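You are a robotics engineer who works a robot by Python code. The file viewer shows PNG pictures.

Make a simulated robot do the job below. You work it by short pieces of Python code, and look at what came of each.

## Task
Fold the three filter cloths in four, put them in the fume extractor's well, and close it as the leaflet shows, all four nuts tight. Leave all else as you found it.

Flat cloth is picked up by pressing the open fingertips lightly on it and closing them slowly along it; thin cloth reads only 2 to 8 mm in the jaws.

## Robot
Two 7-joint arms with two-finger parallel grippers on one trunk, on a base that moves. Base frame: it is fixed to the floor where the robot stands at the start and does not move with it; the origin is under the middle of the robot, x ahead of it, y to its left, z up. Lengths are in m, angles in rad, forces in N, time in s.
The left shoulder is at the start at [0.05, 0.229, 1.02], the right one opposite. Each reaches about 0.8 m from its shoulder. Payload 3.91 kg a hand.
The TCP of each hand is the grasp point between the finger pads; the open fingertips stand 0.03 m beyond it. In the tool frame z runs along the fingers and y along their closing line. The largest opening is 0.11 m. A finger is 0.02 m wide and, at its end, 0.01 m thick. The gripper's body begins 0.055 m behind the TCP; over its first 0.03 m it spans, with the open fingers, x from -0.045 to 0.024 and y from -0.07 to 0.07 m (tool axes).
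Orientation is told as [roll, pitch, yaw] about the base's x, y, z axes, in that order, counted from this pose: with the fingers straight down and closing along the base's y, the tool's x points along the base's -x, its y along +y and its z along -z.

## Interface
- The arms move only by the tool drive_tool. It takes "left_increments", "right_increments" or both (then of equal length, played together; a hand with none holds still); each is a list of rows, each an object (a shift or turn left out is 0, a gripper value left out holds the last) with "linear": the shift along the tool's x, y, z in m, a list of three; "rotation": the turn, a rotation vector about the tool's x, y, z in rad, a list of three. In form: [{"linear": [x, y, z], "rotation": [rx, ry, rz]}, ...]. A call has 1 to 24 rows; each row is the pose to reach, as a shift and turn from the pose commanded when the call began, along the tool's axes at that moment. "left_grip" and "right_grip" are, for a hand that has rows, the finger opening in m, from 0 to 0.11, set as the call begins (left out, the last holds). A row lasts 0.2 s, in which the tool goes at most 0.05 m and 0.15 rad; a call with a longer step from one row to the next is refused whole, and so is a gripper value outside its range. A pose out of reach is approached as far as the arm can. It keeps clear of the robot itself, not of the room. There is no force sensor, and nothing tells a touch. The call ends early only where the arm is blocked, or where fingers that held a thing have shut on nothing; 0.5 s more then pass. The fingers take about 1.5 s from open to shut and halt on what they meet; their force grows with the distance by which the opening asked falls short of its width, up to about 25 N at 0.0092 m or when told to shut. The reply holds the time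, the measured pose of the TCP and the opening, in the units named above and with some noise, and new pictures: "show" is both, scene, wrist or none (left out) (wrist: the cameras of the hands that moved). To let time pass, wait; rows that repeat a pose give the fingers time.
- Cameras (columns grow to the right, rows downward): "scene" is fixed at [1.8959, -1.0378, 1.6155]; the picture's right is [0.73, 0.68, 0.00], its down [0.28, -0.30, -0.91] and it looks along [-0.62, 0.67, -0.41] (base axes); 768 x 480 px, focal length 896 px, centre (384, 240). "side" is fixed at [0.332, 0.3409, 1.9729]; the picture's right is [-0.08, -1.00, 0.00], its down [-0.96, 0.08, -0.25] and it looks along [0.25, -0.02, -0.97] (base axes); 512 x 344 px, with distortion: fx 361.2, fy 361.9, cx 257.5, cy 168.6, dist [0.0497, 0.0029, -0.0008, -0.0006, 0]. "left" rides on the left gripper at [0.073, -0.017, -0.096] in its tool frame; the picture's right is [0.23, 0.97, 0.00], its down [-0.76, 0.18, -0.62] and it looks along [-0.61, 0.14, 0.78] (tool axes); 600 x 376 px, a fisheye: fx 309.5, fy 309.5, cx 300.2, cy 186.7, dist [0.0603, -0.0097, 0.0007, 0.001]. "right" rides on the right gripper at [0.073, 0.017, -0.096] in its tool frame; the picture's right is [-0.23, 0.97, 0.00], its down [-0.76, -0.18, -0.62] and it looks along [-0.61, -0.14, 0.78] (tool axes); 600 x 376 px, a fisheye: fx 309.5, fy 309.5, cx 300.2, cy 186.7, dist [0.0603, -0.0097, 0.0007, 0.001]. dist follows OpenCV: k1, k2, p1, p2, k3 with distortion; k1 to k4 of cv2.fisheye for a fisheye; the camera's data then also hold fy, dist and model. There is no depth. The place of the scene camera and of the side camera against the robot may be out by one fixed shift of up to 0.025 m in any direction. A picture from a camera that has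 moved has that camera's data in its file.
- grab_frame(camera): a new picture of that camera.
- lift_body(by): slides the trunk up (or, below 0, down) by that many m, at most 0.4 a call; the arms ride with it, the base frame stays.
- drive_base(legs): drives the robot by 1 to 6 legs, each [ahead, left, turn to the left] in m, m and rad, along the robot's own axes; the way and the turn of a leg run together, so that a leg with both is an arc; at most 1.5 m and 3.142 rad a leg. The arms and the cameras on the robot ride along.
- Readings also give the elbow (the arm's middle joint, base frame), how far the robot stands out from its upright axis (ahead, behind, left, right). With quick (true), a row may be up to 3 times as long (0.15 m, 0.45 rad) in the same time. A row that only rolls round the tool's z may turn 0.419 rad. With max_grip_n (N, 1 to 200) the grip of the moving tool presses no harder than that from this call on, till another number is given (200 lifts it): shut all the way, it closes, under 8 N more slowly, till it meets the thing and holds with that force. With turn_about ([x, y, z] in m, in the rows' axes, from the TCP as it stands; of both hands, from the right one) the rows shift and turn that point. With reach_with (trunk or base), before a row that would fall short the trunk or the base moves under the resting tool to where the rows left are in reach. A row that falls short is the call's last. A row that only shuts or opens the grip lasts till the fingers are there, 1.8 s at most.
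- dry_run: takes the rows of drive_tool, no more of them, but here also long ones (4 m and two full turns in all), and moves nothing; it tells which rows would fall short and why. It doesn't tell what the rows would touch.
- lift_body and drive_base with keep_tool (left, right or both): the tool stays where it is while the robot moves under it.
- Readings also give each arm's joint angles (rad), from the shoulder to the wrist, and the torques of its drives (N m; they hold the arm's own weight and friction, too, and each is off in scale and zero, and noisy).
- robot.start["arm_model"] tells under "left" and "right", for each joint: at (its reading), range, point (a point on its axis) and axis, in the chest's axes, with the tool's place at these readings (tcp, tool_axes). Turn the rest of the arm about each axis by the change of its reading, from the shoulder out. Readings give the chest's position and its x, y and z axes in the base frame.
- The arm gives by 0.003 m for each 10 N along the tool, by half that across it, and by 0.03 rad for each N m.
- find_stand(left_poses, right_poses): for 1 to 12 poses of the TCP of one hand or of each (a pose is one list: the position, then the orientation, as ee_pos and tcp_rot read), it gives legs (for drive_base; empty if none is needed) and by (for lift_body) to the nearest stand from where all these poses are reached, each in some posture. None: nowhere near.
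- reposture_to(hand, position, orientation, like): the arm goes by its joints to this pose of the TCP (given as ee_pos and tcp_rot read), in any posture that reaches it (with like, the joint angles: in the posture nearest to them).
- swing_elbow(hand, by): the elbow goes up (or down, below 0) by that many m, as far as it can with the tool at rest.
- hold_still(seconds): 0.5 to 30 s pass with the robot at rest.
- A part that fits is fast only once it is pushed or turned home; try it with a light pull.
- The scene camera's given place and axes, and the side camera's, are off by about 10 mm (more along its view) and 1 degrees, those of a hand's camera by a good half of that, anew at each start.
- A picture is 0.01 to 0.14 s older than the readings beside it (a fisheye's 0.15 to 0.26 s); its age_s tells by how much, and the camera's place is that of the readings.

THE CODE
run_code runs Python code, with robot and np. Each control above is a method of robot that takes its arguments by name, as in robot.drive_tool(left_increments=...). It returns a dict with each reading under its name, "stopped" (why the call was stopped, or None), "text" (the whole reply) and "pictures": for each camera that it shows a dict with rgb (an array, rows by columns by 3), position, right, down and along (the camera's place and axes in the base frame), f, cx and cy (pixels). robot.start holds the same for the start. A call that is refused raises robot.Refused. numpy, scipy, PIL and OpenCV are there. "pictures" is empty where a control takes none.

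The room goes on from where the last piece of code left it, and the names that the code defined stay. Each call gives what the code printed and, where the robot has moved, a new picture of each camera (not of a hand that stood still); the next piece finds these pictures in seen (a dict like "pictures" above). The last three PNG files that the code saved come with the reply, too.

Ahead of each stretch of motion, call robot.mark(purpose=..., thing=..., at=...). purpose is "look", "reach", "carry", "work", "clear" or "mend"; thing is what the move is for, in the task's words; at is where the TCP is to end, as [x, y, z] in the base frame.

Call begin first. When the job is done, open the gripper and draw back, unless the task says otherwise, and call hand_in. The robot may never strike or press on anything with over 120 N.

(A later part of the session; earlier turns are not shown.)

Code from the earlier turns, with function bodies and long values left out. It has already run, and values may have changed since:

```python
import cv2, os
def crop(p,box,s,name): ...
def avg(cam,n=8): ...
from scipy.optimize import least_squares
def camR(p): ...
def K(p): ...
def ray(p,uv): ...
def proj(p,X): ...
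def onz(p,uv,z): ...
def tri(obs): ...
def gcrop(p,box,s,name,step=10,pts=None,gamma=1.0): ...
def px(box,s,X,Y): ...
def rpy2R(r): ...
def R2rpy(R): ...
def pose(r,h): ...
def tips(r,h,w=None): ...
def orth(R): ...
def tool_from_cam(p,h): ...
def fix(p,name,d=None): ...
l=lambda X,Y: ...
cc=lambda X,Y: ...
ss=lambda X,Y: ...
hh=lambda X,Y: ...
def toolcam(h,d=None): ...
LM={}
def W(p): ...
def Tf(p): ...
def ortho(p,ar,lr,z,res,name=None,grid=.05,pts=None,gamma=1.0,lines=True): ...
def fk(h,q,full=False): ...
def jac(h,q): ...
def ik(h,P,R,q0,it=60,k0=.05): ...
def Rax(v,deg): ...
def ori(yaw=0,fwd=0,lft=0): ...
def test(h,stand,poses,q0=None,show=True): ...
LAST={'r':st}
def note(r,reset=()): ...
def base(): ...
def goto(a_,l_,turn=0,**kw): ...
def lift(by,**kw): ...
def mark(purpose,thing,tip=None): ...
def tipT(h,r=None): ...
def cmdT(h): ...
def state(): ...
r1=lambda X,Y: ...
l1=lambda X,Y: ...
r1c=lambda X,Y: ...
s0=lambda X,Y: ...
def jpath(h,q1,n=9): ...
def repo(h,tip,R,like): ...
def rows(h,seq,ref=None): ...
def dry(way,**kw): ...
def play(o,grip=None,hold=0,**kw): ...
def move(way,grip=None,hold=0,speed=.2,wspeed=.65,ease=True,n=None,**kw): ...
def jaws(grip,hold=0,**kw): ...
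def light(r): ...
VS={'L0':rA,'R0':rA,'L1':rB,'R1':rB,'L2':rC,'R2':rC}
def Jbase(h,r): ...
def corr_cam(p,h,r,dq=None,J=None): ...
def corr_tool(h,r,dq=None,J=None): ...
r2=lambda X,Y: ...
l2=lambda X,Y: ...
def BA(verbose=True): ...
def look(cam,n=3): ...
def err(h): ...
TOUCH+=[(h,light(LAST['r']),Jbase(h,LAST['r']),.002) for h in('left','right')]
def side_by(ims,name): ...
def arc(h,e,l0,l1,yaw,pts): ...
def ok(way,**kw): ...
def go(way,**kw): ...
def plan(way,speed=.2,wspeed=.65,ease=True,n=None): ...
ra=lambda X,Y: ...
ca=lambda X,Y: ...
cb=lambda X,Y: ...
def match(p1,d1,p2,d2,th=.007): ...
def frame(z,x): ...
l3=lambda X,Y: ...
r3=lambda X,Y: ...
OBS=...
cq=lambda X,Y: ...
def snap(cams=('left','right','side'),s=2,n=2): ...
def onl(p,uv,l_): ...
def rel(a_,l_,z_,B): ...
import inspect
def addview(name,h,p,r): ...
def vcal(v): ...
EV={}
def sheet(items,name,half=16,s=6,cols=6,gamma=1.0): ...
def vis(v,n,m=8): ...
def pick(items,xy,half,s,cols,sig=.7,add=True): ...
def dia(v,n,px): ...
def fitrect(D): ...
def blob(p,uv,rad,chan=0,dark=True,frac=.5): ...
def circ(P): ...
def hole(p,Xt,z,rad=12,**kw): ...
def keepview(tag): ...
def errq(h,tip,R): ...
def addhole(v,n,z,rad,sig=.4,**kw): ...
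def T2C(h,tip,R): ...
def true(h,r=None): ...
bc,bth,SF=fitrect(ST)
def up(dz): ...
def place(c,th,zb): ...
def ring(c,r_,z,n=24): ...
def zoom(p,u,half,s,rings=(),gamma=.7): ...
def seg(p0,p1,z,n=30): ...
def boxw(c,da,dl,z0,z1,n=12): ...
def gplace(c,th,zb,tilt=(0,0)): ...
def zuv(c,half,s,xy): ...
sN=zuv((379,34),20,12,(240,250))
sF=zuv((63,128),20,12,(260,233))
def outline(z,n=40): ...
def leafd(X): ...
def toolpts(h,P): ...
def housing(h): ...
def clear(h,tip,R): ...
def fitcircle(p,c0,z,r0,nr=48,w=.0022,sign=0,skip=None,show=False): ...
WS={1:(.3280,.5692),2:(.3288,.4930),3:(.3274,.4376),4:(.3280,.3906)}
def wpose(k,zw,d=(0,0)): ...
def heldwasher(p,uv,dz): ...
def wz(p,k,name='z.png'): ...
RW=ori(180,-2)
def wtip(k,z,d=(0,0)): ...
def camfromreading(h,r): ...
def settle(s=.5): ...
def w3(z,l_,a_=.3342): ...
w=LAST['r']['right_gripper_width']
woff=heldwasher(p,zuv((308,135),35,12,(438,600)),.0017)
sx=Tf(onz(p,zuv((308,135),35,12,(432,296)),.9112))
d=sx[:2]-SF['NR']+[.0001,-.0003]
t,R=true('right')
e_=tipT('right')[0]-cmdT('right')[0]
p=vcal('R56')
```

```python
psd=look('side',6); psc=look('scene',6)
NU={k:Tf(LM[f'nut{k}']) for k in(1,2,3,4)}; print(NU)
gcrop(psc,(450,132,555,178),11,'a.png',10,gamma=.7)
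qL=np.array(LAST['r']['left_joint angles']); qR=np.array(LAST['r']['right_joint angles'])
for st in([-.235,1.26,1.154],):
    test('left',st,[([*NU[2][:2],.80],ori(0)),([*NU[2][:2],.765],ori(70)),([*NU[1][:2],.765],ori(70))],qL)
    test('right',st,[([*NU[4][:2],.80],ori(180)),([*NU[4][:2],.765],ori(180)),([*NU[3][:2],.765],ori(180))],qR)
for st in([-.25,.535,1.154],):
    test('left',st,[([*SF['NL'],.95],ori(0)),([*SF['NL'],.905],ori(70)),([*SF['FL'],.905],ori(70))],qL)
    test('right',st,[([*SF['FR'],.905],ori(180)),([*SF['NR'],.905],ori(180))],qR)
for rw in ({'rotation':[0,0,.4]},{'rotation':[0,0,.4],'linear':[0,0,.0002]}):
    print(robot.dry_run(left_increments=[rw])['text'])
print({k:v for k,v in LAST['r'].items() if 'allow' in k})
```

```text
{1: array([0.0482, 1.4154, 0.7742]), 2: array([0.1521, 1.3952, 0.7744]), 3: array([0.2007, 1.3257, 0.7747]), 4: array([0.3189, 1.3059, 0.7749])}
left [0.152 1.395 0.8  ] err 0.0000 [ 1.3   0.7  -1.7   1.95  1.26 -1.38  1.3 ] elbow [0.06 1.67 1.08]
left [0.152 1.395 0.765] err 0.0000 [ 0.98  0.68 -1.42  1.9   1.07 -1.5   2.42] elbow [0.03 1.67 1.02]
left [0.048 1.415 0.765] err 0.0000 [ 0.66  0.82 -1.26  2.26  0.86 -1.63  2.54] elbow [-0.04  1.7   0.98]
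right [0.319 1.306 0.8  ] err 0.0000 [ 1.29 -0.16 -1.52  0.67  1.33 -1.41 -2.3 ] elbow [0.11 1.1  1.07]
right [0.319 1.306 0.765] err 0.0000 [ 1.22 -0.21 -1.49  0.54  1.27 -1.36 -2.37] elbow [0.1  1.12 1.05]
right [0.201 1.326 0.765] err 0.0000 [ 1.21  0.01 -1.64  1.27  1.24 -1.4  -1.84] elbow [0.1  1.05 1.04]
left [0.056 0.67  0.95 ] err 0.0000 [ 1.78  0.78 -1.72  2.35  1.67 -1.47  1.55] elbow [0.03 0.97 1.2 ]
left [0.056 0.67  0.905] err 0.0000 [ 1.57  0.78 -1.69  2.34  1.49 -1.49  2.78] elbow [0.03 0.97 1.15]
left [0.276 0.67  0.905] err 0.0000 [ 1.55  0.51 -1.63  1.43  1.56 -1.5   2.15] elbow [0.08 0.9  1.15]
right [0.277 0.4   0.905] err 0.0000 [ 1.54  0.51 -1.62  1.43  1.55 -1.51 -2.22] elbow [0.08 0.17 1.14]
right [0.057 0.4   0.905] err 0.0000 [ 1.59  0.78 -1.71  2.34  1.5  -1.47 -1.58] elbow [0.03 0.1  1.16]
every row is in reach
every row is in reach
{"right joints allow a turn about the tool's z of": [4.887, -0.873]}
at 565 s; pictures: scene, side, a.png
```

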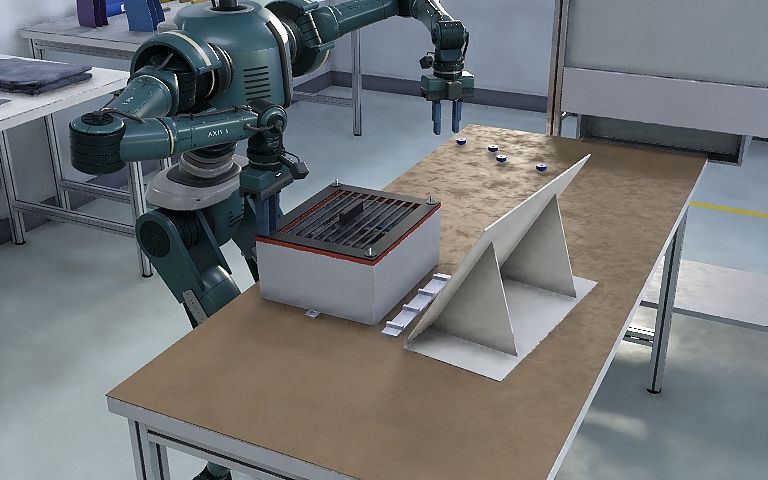

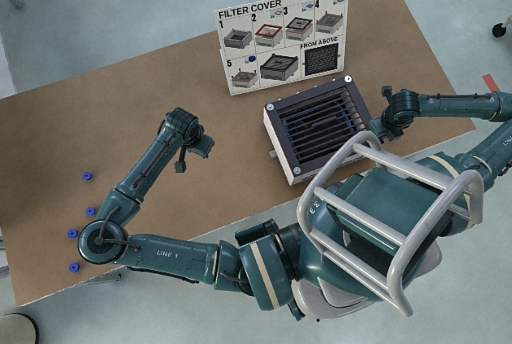

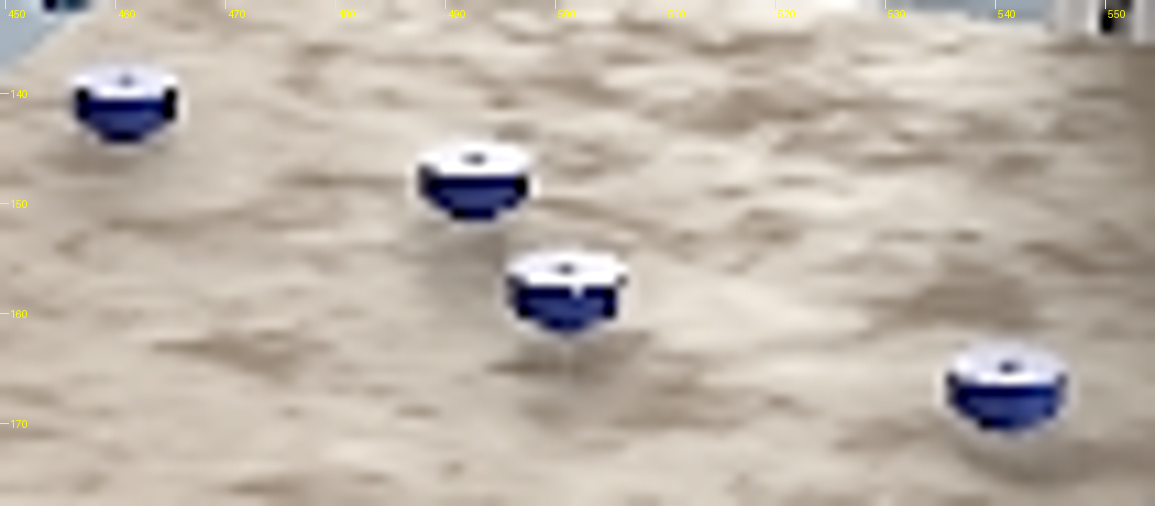

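```python
mark('clear','washer',[.062,.40,.93])
jaws({'right':.032},hold=1); keepview(57); pa=vcal('R57')
zoom(pa,(308,148),35,8,[(ring(sx,.002,.9112),(0,255,0)),(ring(sx,.011,.897),(0,255,255))],.6).save('z.png')
t,R=true('right'); RNL=ori(60); RNR=ori(180)
mark('reach','thumb nuts',[*NU[4][:2],.765])
sh=np.array([-.228+.208,1.285-.660,0])
r=go({'right':[T2C('right',np.array([t[0]+.003,t[1],.93]),RW),(np.array([.16,.47,.96]),RNR),(np.r_[NU[4][:2],.96]-sh+[-.04,-.03,0],RNR)],
      'left':[(np.array([.198,.92,.96]),ori(-38)),(np.array([.185,.86,.96]),ori(0)),(np.r_[NU[2][:2],.96]-sh+[0,.03,0],RNL)]},grip=.046,speed=[.12,.22,.25],wspeed=.7)
print(LAST['r']['stands out'])
goto(-.228,1.285)
r=go({'right':[T2C('right',np.r_[NU[4][:2],.80],RNR)],'left':[T2C('left',np.r_[NU[2][:2],.80],RNL)]},speed=.18); settle(); state()
keepview(58)
side_by([zoom(vcal(v),proj(vcal(v),W(NU[k])),45,7,[(ring(NU[k],.015,.7745),(0,255,0)),(ring(NU[k],.003,.7745),(0,255,0))],.7) for v,k in(('L58',2),('R58',4))],'z2.png')
```

```text
[0.61, 0.3, 0.48, 0.33]
base [-0.2256  1.2945  1.1536] head -0.0083
t 577.0 chest [-0.2257  1.295   1.1536]
left tip [0.1543 1.3954 0.802 ] cmd [0.1544 1.3952 0.802 ] z [ 0.002 -0.003 -1.   ] x [-0.493 -0.87   0.002] w 0.0456 q [1.688, 0.483, -2.157, 1.95, 1.463, -1.037, 2.529] tau [9.36, 0.2, 3.62, 0.18, -0.02, -0.01, -0.06]
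right tip [0.3147 1.3034 0.7958] cmd [0.3151 1.3028 0.7962] z [-0.011 -0.014 -1.   ] x [ 1.     0.003 -0.011] w 0.0462 q [1.302, -0.007, -1.578, 0.895, 1.361, -1.417, -2.231] tau [16.51, -0.59, 4.57, 1.74, 0.02, -0.03, -0.02]
at 577 s; pictures: scene, right, left, side, z.png, z2.png
```

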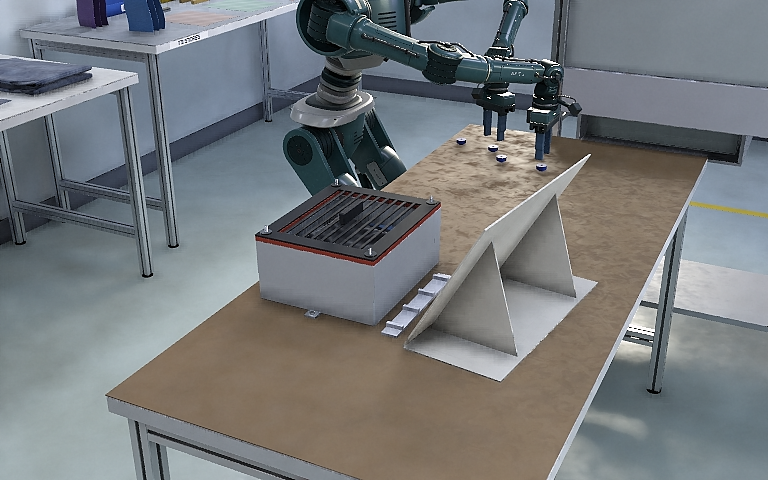

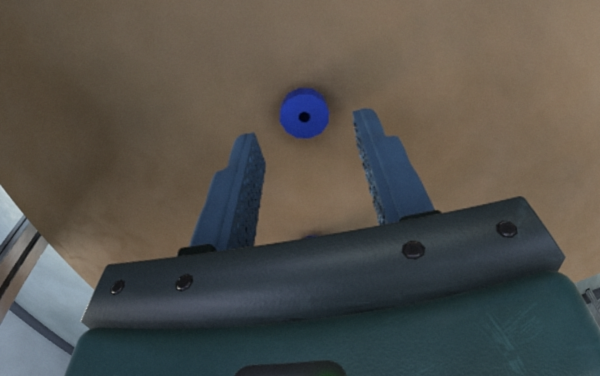

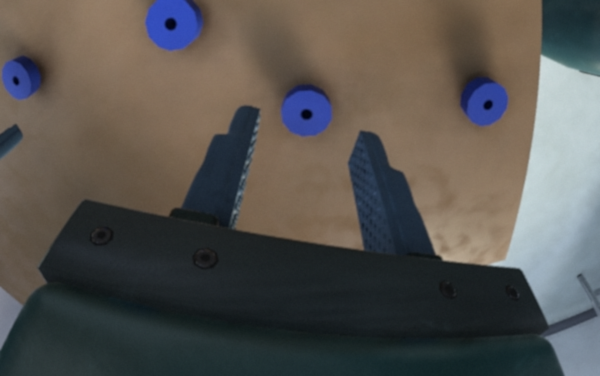

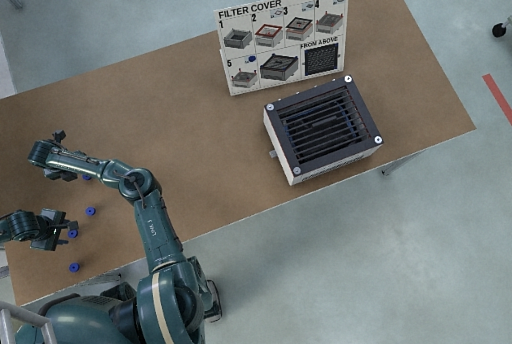

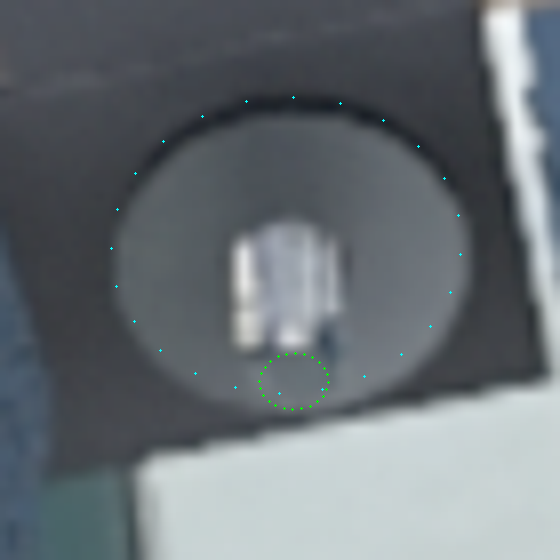

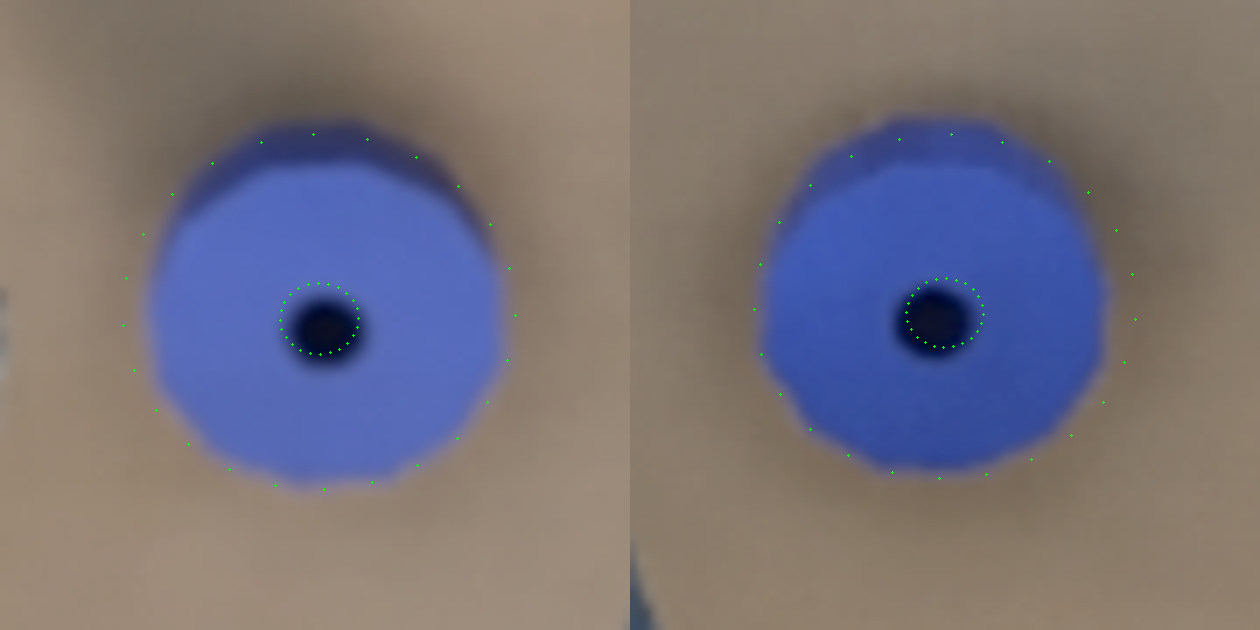

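```python
src=inspect.getsource(BA).replace("r+=list(E[v]/([.001]*3+[.002]*3))","r+=list(E[v]/([.0004]*3+[.0015]*3 if v in SETTLED else [.002]*3+[.003]*3))").replace("def BA(","def BA2(").replace("max_nfev=12","max_nfev=8")
SETTLED={'R35','R37','R38','R42','R44','R45','R47','R49','R50','R52','R53','R55','R57','L58','R58','L15','R15','R22','R27','R28','L21'}
exec(src)
def addblob(v,n,rad,sig=.4,**kw):
    q=vcal(v); c=blob(q,proj(q,LM[n]),rad,**kw); (x,y),_,_=cv2.fitEllipse(c.astype(np.float32)); OBS.append((v,n,(x,y),sig)); return np.round((x,y),2),np.round(np.array((x,y))-proj(q,LM[n]),1)
for k in(1,2,3,4): print(k,addblob('L58',f'nut{k}',9 if k<4 else 7,chan=2))
print(addblob('R58','nut4',9,chan=2))
OBS+= [('R35','stud_FR',(309.75,168.3),.6),('R42','stud_NL',(306.1,122.5),.5),('R47','stud_FL',tuple(zuv((308,135),35,12,(424,280))),.5),('R55','stud_NR',tuple(zuv((308,135),35,12,(432,296))),.5),('R22','stud_NR',tuple(sN),.5),('R22','stud_FR',tuple(sF),.5)]
for v,k,z in(('R37',2,.7675),('R37',3,.7675),('R37',1,.7675),('R38',2,.7675),('R45',1,.7675),('R50',3,.7675)):
    q=vcal(v); c=fitcircle(q,{1:(.3285,.567),2:(.3295,.4919),3:(.328,.4368)}[k],z,.011,w=.002,skip=lambda a:np.cos(a)>.3)[0]; OBS.append((v,f'w{k}',tuple(proj(q,W([*c,z]))),.5 if(v,k)!=('R37',1) else 1.2))
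for v,k,u in(('R35',1,(111.4,65.9)),('R35',2,(180.6,36.6)),('R35',3,(242.2,17.9))): OBS.append((v,f'w{k}',u,.6))
for v,n,z in(('L15','g_hole_FL',.7657),):
    addhole(v,n,z,16)
# fingertips on the 4 mm strip: a known height over the table
for v in('R38','R39','R46','R53'): TOUCH.append(('right',VS[v],Jbase('right',VS[v]),.0044))
Z_,E_=BA2(); EV.update(E_)
for n in LM:
    if n.startswith(('stud','nut','w')): print(n,Tf(LM[n]).round(4))
print({v:(E_[v][:3]*1e3).round(1).tolist() for v in E_})
print(true('left'),true('right'))
```

```text
1 (array([487.65, 104.54]), array([-0.3,  1.8]))
2 (array([306.1 , 114.03]), array([1., 2.]))
3 (array([170.28,  23.65]), array([2. , 3.6]))
4 (array([15.58, 80.42]), array([2.4, 2.5]))
(array([303.93, 116.72]), array([-1.6,  1.1]))
cost 49.13405053331711 {'table': np.float64(0.7607918098566623), 'box': np.float64(0.8841419043337982), 'nut': np.float64(0.775554078480677)}
scene [-0.0065  0.0172  0.031  -0.0046 -0.0035  0.003 ]
side [ 0.0002 -0.0007  0.0118 -0.0054 -0.0011 -0.003 ]
left [-0.0014  0.0033  0.001  -0.0024 -0.0103 -0.0039]
right [-0.0026  0.0037 -0.0039  0.0015 -0.0045  0.0061]
dqleft [-0.0029 -0.0018 -0.0002  0.0024 -0.0012  0.0021 -0.0048]
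dqright [ 0.0039  0.0005  0.0081 -0.0004 -0.0032  0.0088  0.0023]
[]
nut1 [0.0488 1.4153 0.775 ]
nut2 [0.1524 1.3951 0.7755]
nut3 [0.2011 1.326  0.7756]
nut4 [0.3192 1.3061 0.7761]
stud_NL [0.0562 0.6704 0.9105]
stud_NR [0.0562 0.4001 0.9108]
stud_FL [0.2762 0.6699 0.9111]
stud_FR [0.2759 0.3994 0.911 ]
w1 [0.328  0.5663 0.7665]
w2 [0.3285 0.4912 0.7662]
w3 [0.3269 0.4362 0.7663]
{'L0': [0.9, 0.2, -0.3], 'R0': [0.3, -0.1, 0.1], 'L1': [-0.3, 0.3, -1.2], 'R1': [0.3, 1.0, -2.0], 'L2': [-0.5, -0.3, -0.6], 'R2': [-0.5, 0.6, -0.3], 'L3': [0.8, -0.8, 0.4], 'R3': [-0.2, 0.4, -1.3], 'L4': [0.3, 0.3, 0.2], 'R4': [0.3, 0.2, -0.1], 'L5': [0.4, 0.6, -0.3], 'R5': [3.7, -0.9, -0.1], 'L7': [0.2, -1.0, -0.6], 'R7': [-0.5, -0.1, -0.5], 'L8': [-0.5, -0.1, 0.1], 'R8': [0.6, -0.4, -0.5], 'L9': [-0.8, -0.3, 0.5], 'L10': [0.1, -0.3, 0.1], 'R10': [-0.7, 0.4, -0.9], 'L11': [0.3, -0.2, 0.1], 'R11': [-0.8, 0.3, -0.7], 'L12': [0.1, -0.8, -0.4], 'R12': [0.1, -0.5, -0.9], 'L13': [-0.0, -0.1, -0.0], 'R13': [-0.6, 1.2, -2.1], 'L15': [0.0, -0.2, -0.1], 'R22': [0.1, -0.0, -0.1], 'R35': [0.2, -0.1, 0.1], 'R37': [0.1, 0.1, -0.0], 'R38': [0.1, 0.1, 0.0], 'R42': [0.0, -0.1, -0.0], 'R45': [-0.1, -0.2, -0.0], 'R47': [-0.0, 0.1, 0.0], 'R50': [-0.3, -0.0, 0.0], 'R55': [-0.0, -0.1, -0.0], 'L58': [-0.0, -0.1, -0.2], 'R58': [-0.0, -0.1, -0.0]}
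(array([0.1524, 1.3943, 0.801 ]), array([[-0.5012, -0.8653, -0.0013],
       [-0.8653,  0.5012, -0.0052],
       [ 0.0051, -0.0015, -1.    ]])) (array([0.3185, 1.3059, 0.7995]), array([[ 1.    , -0.002 ,  0.0008],
       [-0.002 , -1.    , -0.0014],
       [ 0.0009,  0.0014, -1.    ]]))
at 577 s; pictures: none, as the robot has not moved
```

```python
ST={k:Tf(LM['stud_'+k]) for k in('NL','FL','FR','NR')}; bc,bth,SF=fitrect(ST); NU={k:Tf(LM[f'nut{k}']) for k in(1,2,3,4)}
def nutfit(p,c0,z,skip=None,show=None):
    """12-gon fit of the nut's top face on plane z: centre, across-flats, direction of a flat's normal (deg, mod 30)"""
    g=p['rgb'].astype(np.float32); c=np.array(c0[:2],float); P=[]
    for a_ in np.linspace(0,2*np.pi,120,endpoint=False):
        if skip is not None and skip(a_): continue
        rr=np.linspace(.0118,.0158,41); X=np.c_[c[0]+rr*np.cos(a_),c[1]+rr*np.sin(a_),np.full(41,z)]; u=proj(p,W(X)).astype(np.float32)
        v=cv2.remap(g,u[:,0][None],u[:,1][None],cv2.INTER_CUBIC)[0]; s_=-np.gradient(v[:,2]); i=np.argmax(s_[2:-2])+2
        if s_[i]>1: w_=np.clip(s_[max(0,i-5):i+6]-.3*s_[i],0,None); P.append((X[max(0,i-5):i+6,:2]*w_[:,None]).sum(0)/w_.sum())
    P=np.array(P)
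    def f(x):
        d=P-x[:2]; an=(np.arctan2(d[:,1],d[:,0])-x[3]+np.pi/12)%(np.pi/6)-np.pi/12; return np.linalg.norm(d,axis=1)*np.cos(an)-x[2]
    s=min((least_squares(f,np.r_[c,.0136,ph],loss='cauchy',f_scale=.00012,x_scale=[1e-3,1e-3,1e-3,.1]) for ph in np.radians([0,8,15,23])),key=lambda s:s.cost)
    return s.x[:2],round(2*s.x[2],4),round(np.degrees(s.x[3])%30,1),round(np.median(np.abs(s.fun))*1e3,3)
for v,k in(('L58',2),('R58',4),('L58',1),('L58',3)):
    p=vcal(v); print(v,k,nutfit(p,NU[k],.7756),NU[k],hole(p,NU[k],.7756,9,chan=2)[:2])
ortho(vcal('L58'),(NU[2][0]-.022,NU[2][0]+.022),(NU[2][1]-.022,NU[2][1]+.022),.7756,.0001,'a.png',grid=.01,lines=False); ortho(vcal('R58'),(NU[4][0]-.022,NU[4][0]+.022),(NU[4][1]-.022,NU[4][1]+.022),.7756,.0001,'b.png',grid=.01,lines=False); side_by(['a.png','b.png'],'c.png')
```

```text
L58 2 (array([0.1523, 1.395 ]), np.float64(0.0273), np.float64(19.5), np.float64(0.119)) [0.1524 1.3951 0.7755] (array([0.1523, 1.395 ]), np.float64(0.002876128322997372))
R58 4 (array([0.3186, 1.3062]), np.float64(0.0272), np.float64(12.7), np.float64(0.117)) [0.3192 1.3061 0.7761] (array([0.3189, 1.3062]), np.float64(0.00301805700057162))
L58 1 (array([0.049 , 1.4152]), np.float64(0.0275), np.float64(25.6), np.float64(0.137)) [0.0488 1.4153 0.775 ] (array([0.0491, 1.415 ]), np.float64(0.0028701249973777667))
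L58 3 (array([0.2012, 1.3261]), np.float64(0.0275), np.float64(15.3), np.float64(0.2)) [0.2011 1.326  0.7756] (array([0.2011, 1.3261]), np.float64(0.0029363464505001483))
at 577 s; pictures: a.png, b.png, c.png
```

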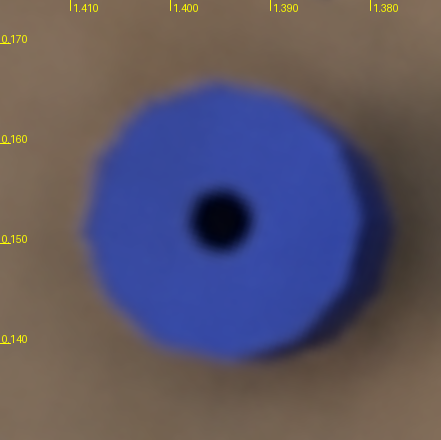

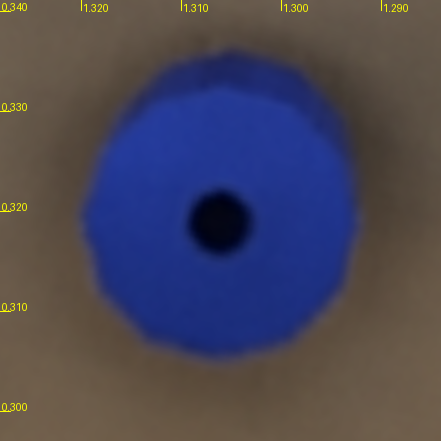

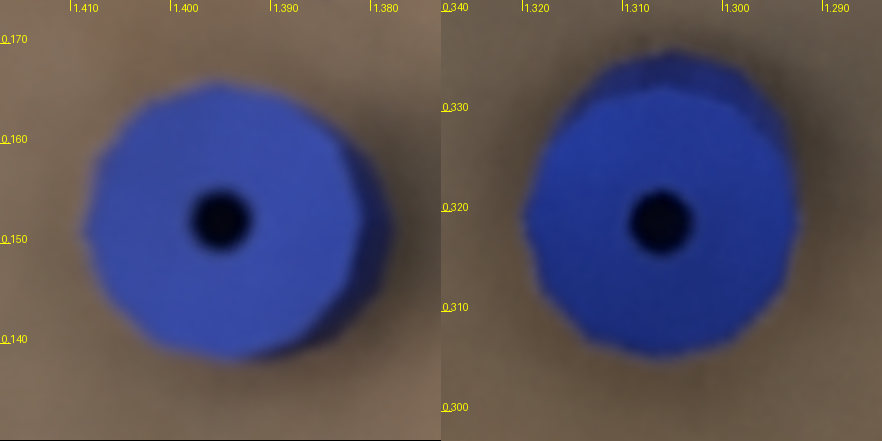

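```python
RNL=ori(49.0); RNR=ori(192.7)
nL=np.array([.1523,1.3950,.7650]); nR=np.array([.3188,1.3062,.7650])
r=go({'left':[T2C('left',nL+[0,0,.016],RNL),T2C('left',nL,RNL)],'right':[T2C('right',nR+[0,0,.016],RNR),T2C('right',nR,RNR)]},speed=[.06,.04],grip=.038,max_grip_n=200)
print(true('left')[0],true('right')[0])
jaws({'left':.0,'right':.0},hold=1); state(); keepview(59)
def inhand(h,p,dz):
    t,R=true(h); c,r_,s_=hole(p,t,t[2]+dz,10,chan=2); return R.T@(np.r_[c,t[2]+dz]-t),r_
for h,v in(('left','L59'),('right','R59')):
    t,R=true(h); print(h,t,inhand(h,vcal(v),.7756-t[2]))
side_by([zoom(vcal(v),(308,150),45,7,[],.7) for v in('L59','R59')],'z2.png')
```

```text
[0.1524 1.3954 0.7651] [0.3185 1.3066 0.7653]
t 579.3 chest [-0.2257  1.295   1.1535]
left tip [0.1544 1.3964 0.7661] cmd [0.1544 1.3962 0.7659] z [ 0.002 -0.004 -1.   ] x [-0.649 -0.761  0.002] w 0.0264 q [1.632, 0.443, -2.217, 1.892, 1.41, -0.965, 2.354] tau [9.06, 0.2, 3.5, 0.37, 0.01, -0.04, -0.06]
right tip [0.3144 1.3042 0.7617] cmd [0.3148 1.3038 0.7614] z [-0.011 -0.013 -1.   ] x [ 0.975  0.223 -0.014] w 0.0264 q [1.248, -0.042, -1.602, 0.81, 1.344, -1.356, -2.492] tau [15.96, -1.44, 4.13, 1.52, 0.0, 0.0, -0.03]
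left [0.1523 1.3952 0.7652] (array([ 0.0004,  0.0003, -0.0104]), np.float64(0.0029742751313440352))
right [0.3184 1.3066 0.7652] (array([ 0.0007,  0.0008, -0.0104]), np.float64(0.002983062947208446))
at 579 s; pictures: scene, right, left, side, z2.png
```

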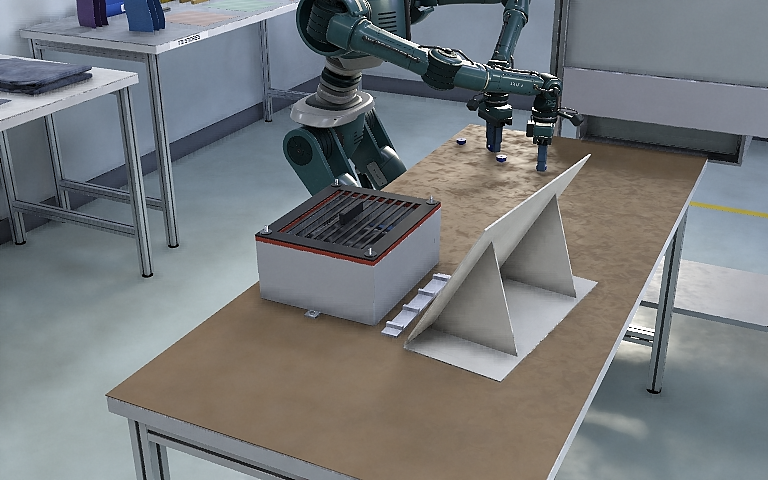

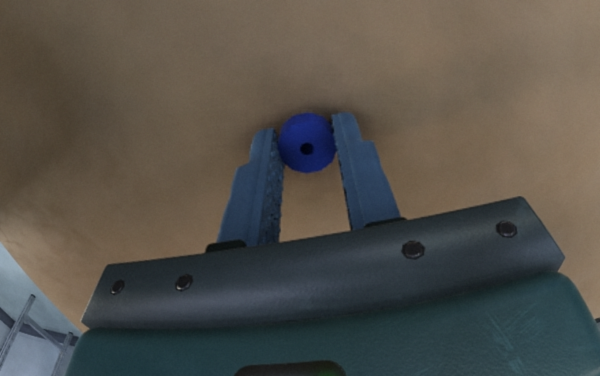

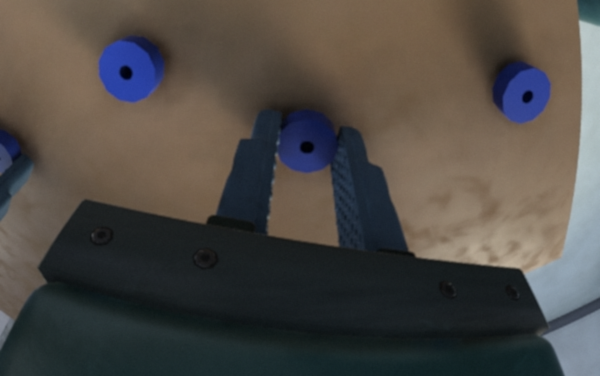

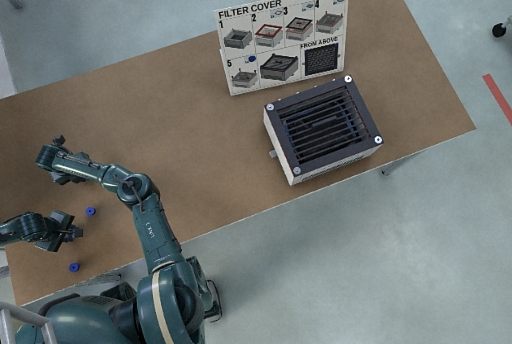

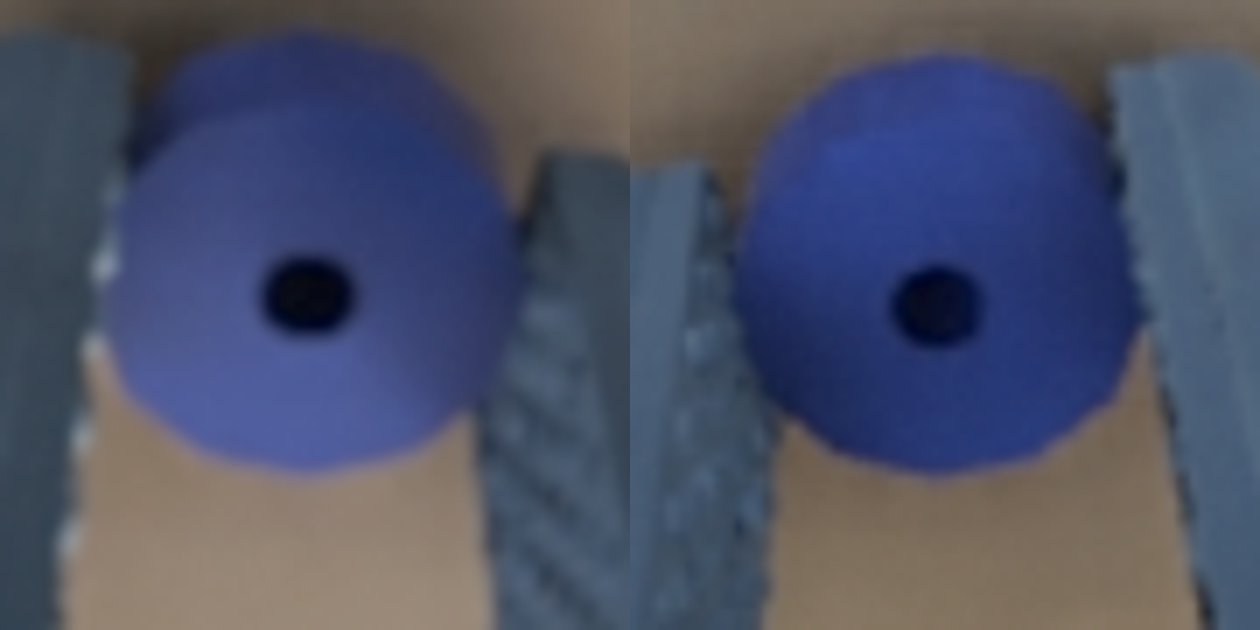

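```python
NOFF={'left':np.array([.0004,.0003,.0044]),'right':np.array([.0007,.0008,.0044])}   # nut's bottom centre in tool axes, from the tip
def npose(h,c,zb,R): return T2C(h,np.r_[c[:2],zb]-R@NOFF[h],R)
mark('carry','thumb nuts onto the studs',[*SF['FR'],.905])
ch=Tf(LAST['r']['chest position']); sh=np.array([-.25,.535])-ch[:2]
r=go({'left':[T2C('left',nL+[0,0,.06],RNL),npose('left',SF['NL']-sh,.962,RNL)],'right':[T2C('right',nR+[0,0,.06],RNR),npose('right',SF['FR']-sh,.962,RNR)]},speed=[.15,.22])
goto(-.25,.535)
r=go({'left':[npose('left',SF['NL'],.950,RNL)],'right':[npose('right',SF['FR'],.950,RNR)]},speed=.06); settle(); state()
keepview(60)
def nz(h,v,k):
    p=vcal(v); return zoom(p,(306,122),48,7,[(ring(SF[k],.002,.911),(0,255,0)),(ring(SF[k],.011,.8975),(0,255,255))],.7)
side_by([nz('left','L60','NL'),nz('right','R60','FR')],'z2.png')
for h,v in(('left','L60'),('right','R60')): print(h,true(h)[0],inhand(h,vcal(v),.0104))
```

```text
base [-0.2452  0.5345  1.1543] head 0.0114
t 590.1 chest [-0.245   0.5349  1.1543]
left tip [0.0581 0.6707 0.955 ] cmd [0.0581 0.6708 0.9554] z [ 0.002 -0.004 -1.   ] x [-0.647 -0.762  0.002] w 0.0264 q [2.058, 0.717, -1.99, 2.349, 1.777, -1.258, 2.379] tau [7.2, -0.99, 3.57, -0.83, 0.0, 0.01, -0.04]
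right tip [0.2718 0.3982 0.9502] cmd [0.2717 0.3982 0.95  ] z [-0.017 -0.018 -1.   ] x [ 0.974  0.228 -0.021] w 0.0264 q [1.539, 0.532, -1.475, 1.478, 1.539, -1.674, -2.416] tau [15.12, -0.23, 6.17, 0.6, 0.01, -0.02, -0.02]
left [0.0568 0.6701 0.954 ] (array([ 0.0002,  0.0004, -0.0104]), np.float64(0.002973412169152728))
right [0.2753 0.4004 0.9545] (array([ 0.0003,  0.0007, -0.0104]), np.float64(0.002995533999125635))
at 590 s; pictures: scene, right, left, side, z2.png
```

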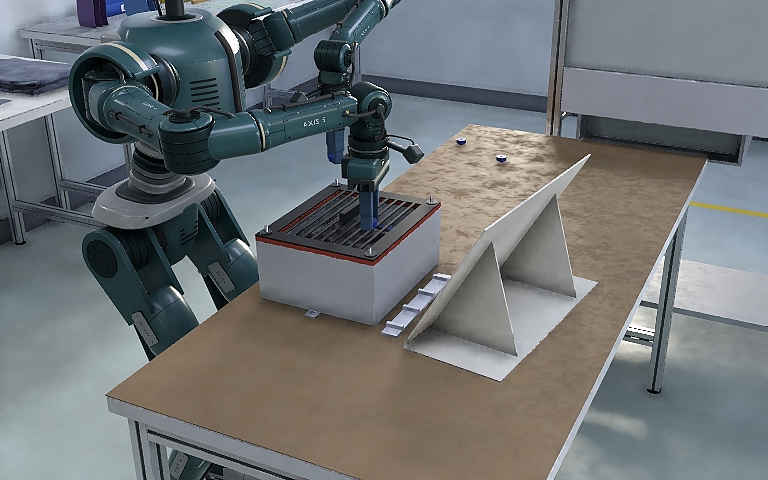

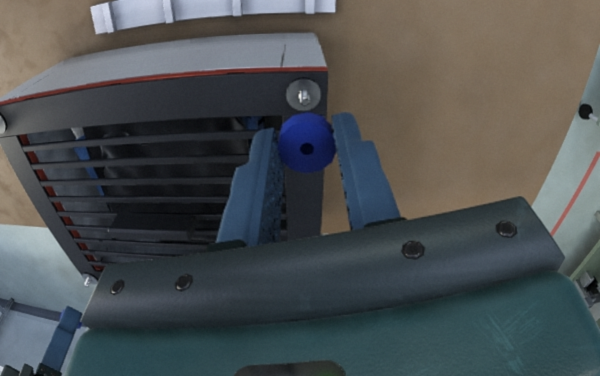

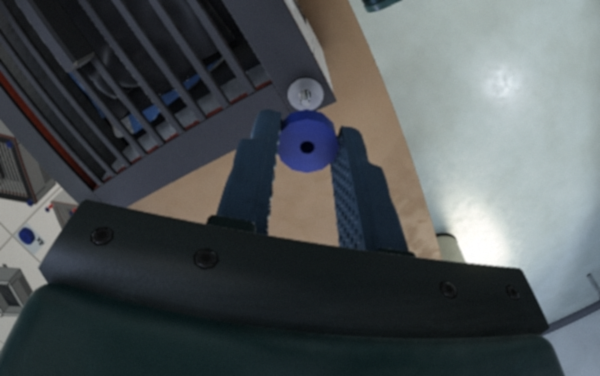

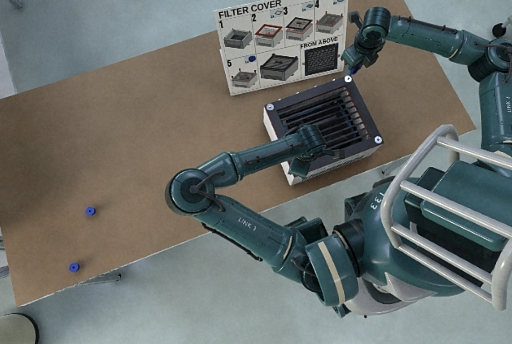

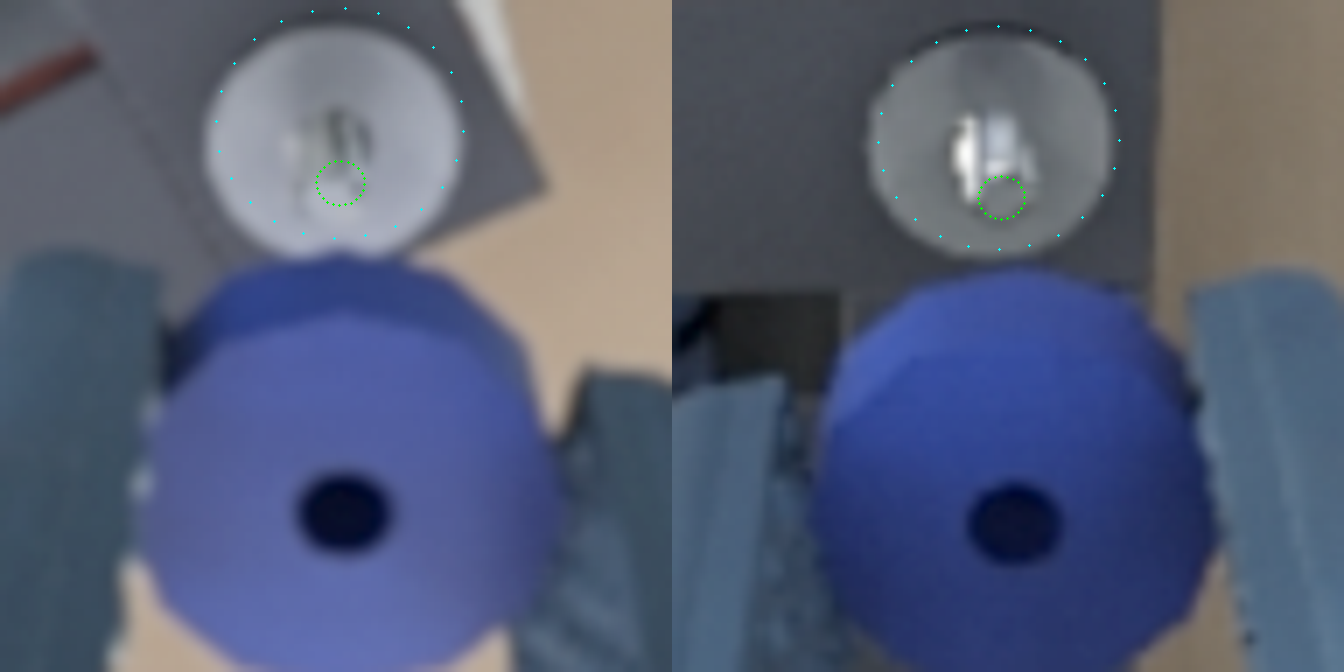

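```python
for h,v,k in(('left','L60','NL'),('right','R60','FR')):
    p=vcal(v); t,R=true(h); ax=np.arctan2(R[1,0],R[0,0])
    print(h,fitcircle(p,SF[k],.8975,.011,w=.003,skip=lambda a:np.cos(a-ax)<-.85),SF[k])
def edge_pts(p,segs,z,w=.003,n=14):
    g=cv2.GaussianBlur(p['rgb'].astype(np.float32),(0,0),.5); out=[]
    for (ax_,v0,lo,hi) in segs:
        for s_ in np.linspace(lo,hi,n):
            rr=np.linspace(v0-w,v0+w,41); X=np.zeros((41,3)); X[:,ax_]=rr; X[:,1-ax_]=s_; X[:,2]=z; u=proj(p,W(X)).astype(np.float32)
            if u[:,0].min()<2 or u[:,0].max()>597 or u[:,1].min()<2 or u[:,1].max()>260: continue
            vv=cv2.remap(g,u[:,0][None],u[:,1][None],cv2.INTER_CUBIC)[0]; d=np.linalg.norm(np.gradient(vv,axis=0),axis=1); i=np.argmax(d[1:-1])+1; out.append((ax_,v0,s_,rr[i]-v0,d[i]))
    return np.array(out)
pts=[(bc[0]+sa*x,bc[1]+sl*y) for sa in(-1,1) for sl in(-1,1) for x,y in((.125,.15),(.095,.12),(.11,.135),(.125,.12),(.095,.15))]+[(bc[0]+.02*i,bc[1]+y) for i in range(-4,5) for y in(.12,.06,0,-.06,-.12)]
ortho(vcal('L60'),(.02,.31),(.50,.71),.8955,.0003,'a.png',grid=.02,lines=False,pts=pts,gamma=.6); ortho(vcal('R60'),(.02,.31),(.37,.70),.8955,.0003,'b.png',grid=.02,lines=False,pts=pts,gamma=.6)
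side_by([zoom(vcal('L60'),(305,95),14,20,[],1.3),zoom(vcal('R60'),(304,97),14,20,[],.9)],'z.png')
```

```text
left (array([0.0578, 0.6717]), np.float64(0.011217707316569882), np.float64(7.498032092380282e-05), 40) [0.0563 0.6701]
right (array([0.2751, 0.4005]), np.float64(0.011072853181866498), np.float64(0.00010930084792069254), 40) [0.276  0.3998]
at 590 s; pictures: a.png, b.png, z.png
```

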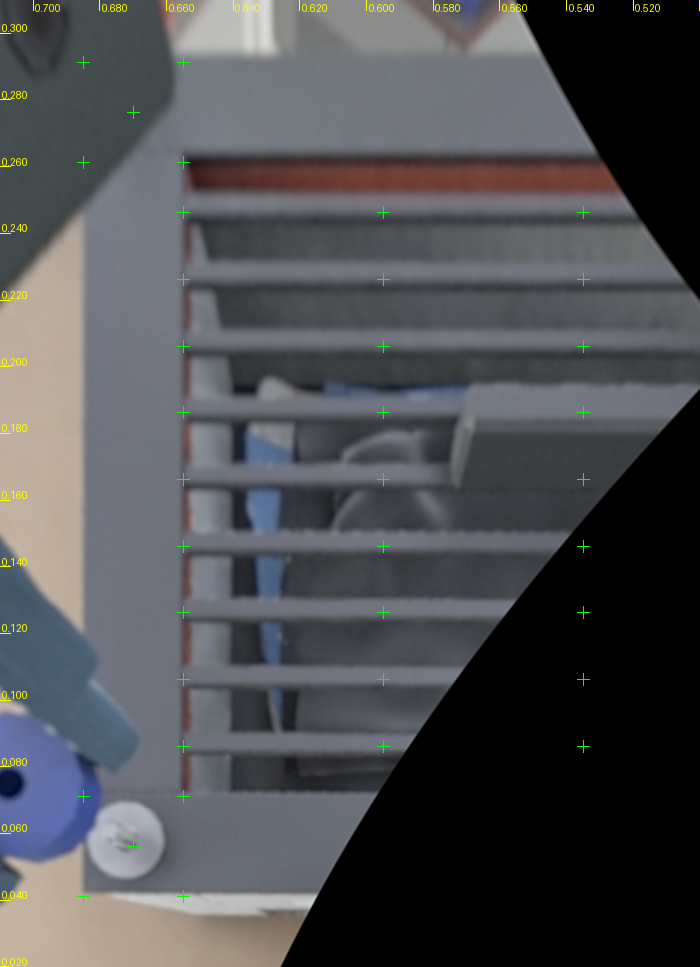

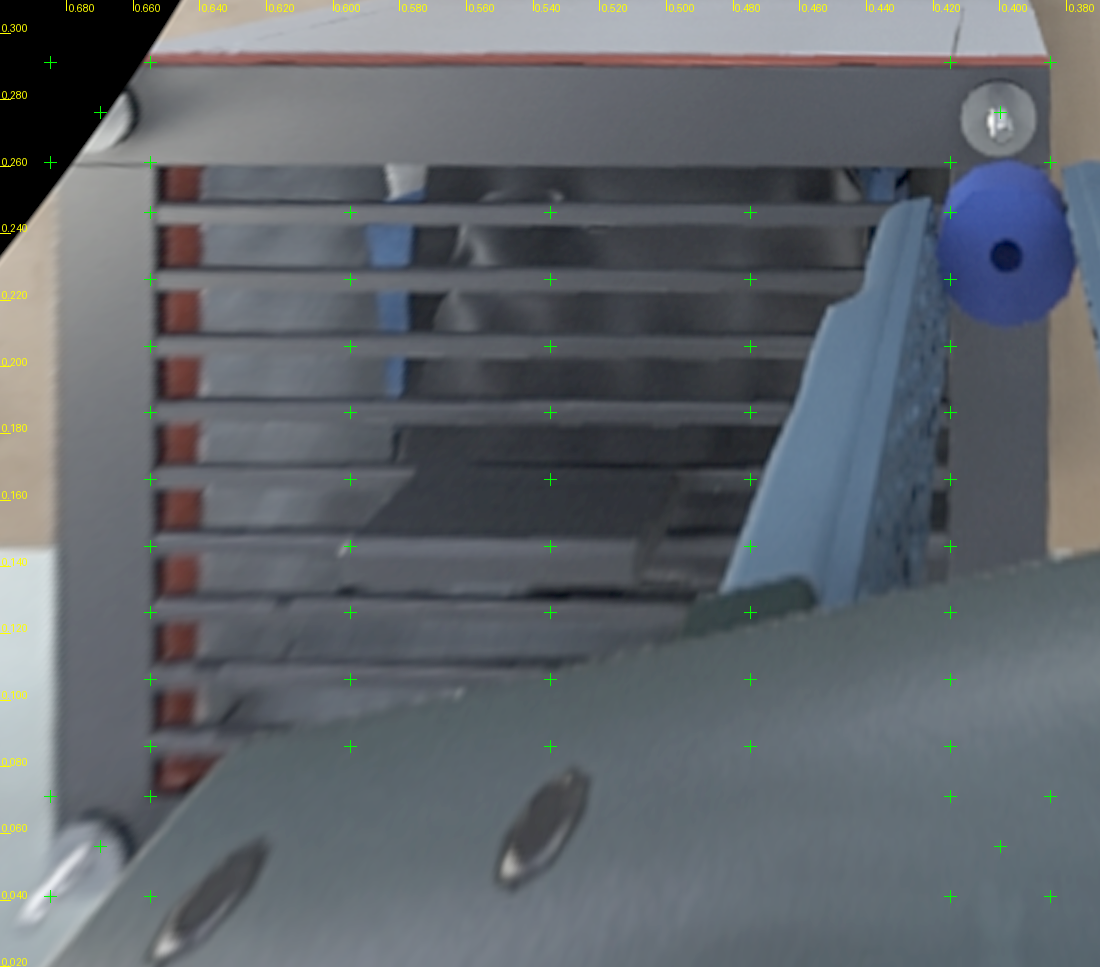

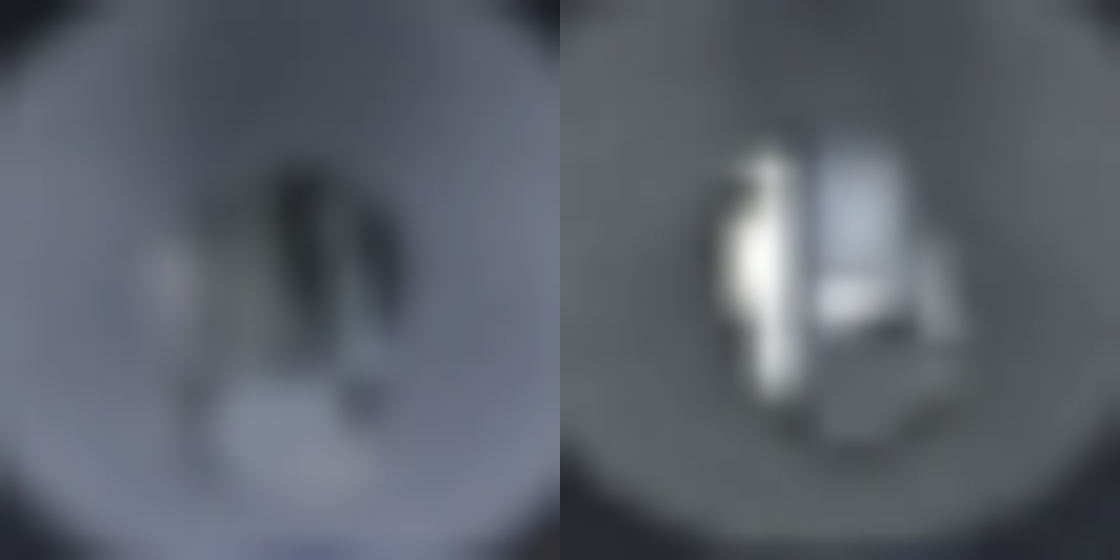

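```python
sL=Tf(onz(vcal('L60'),zuv((305,95),14,20,(283,440)),.9118)); sR=Tf(onz(vcal('R60'),zuv((304,97),14,20,(300,395)),.9105)); print(sL,sR)
NOFF={'left':np.array([.0002,.0004,.0044]),'right':np.array([.0003,.0007,.0044])}
SX={'left':sL[:2].copy(),'right':sR[:2].copy()}; RN={'left':RNL,'right':RNR}; HS=('left','right')
def dev(h): return ((tipT(h)[0]-cmdT(h)[0])*1e3).round(1)
def nutb(h): t,R=true(h); return (t+R@NOFF[h]).round(4)
r=go({h:[npose(h,SX[h],.9155,RN[h])] for h in HS},speed=.06); settle()
for h in HS: print(h,nutb(h),dev(h),LAST['r'][h+'_joint torques'])
keepview(61)
pts=[(bc[0]+sa*x,bc[1]+sl*y) for sa in(-1,1) for sl in(-1,1) for x,y in((.125,.15),(.095,.12),(.125,.12))]
side_by([zoom(vcal(v),(306,135),55,6,[(ring(SX[h],.011,.8975+dz),(0,255,255)),(ring(SX[h],.002,.911+dz),(0,255,0))],.7) for h,v,dz in(('left','L61',.0008),('right','R61',-.0005))],'z2.png')
```

```text
[0.0578 0.671  0.9118] [0.2754 0.3998 0.9105]
left [0.058  0.6706 0.9153] [ 0.3 -0.3 -0.2] [7.78, -0.95, 3.48, -0.61, -0.01, 0.0, -0.07]
right [0.2755 0.4004 0.9155] [0.1 0.5 0.1] [14.91, 0.72, 6.22, 0.83, -0.01, -0.03, -0.02]
at 592 s; pictures: scene, right, left, side, z2.png
```

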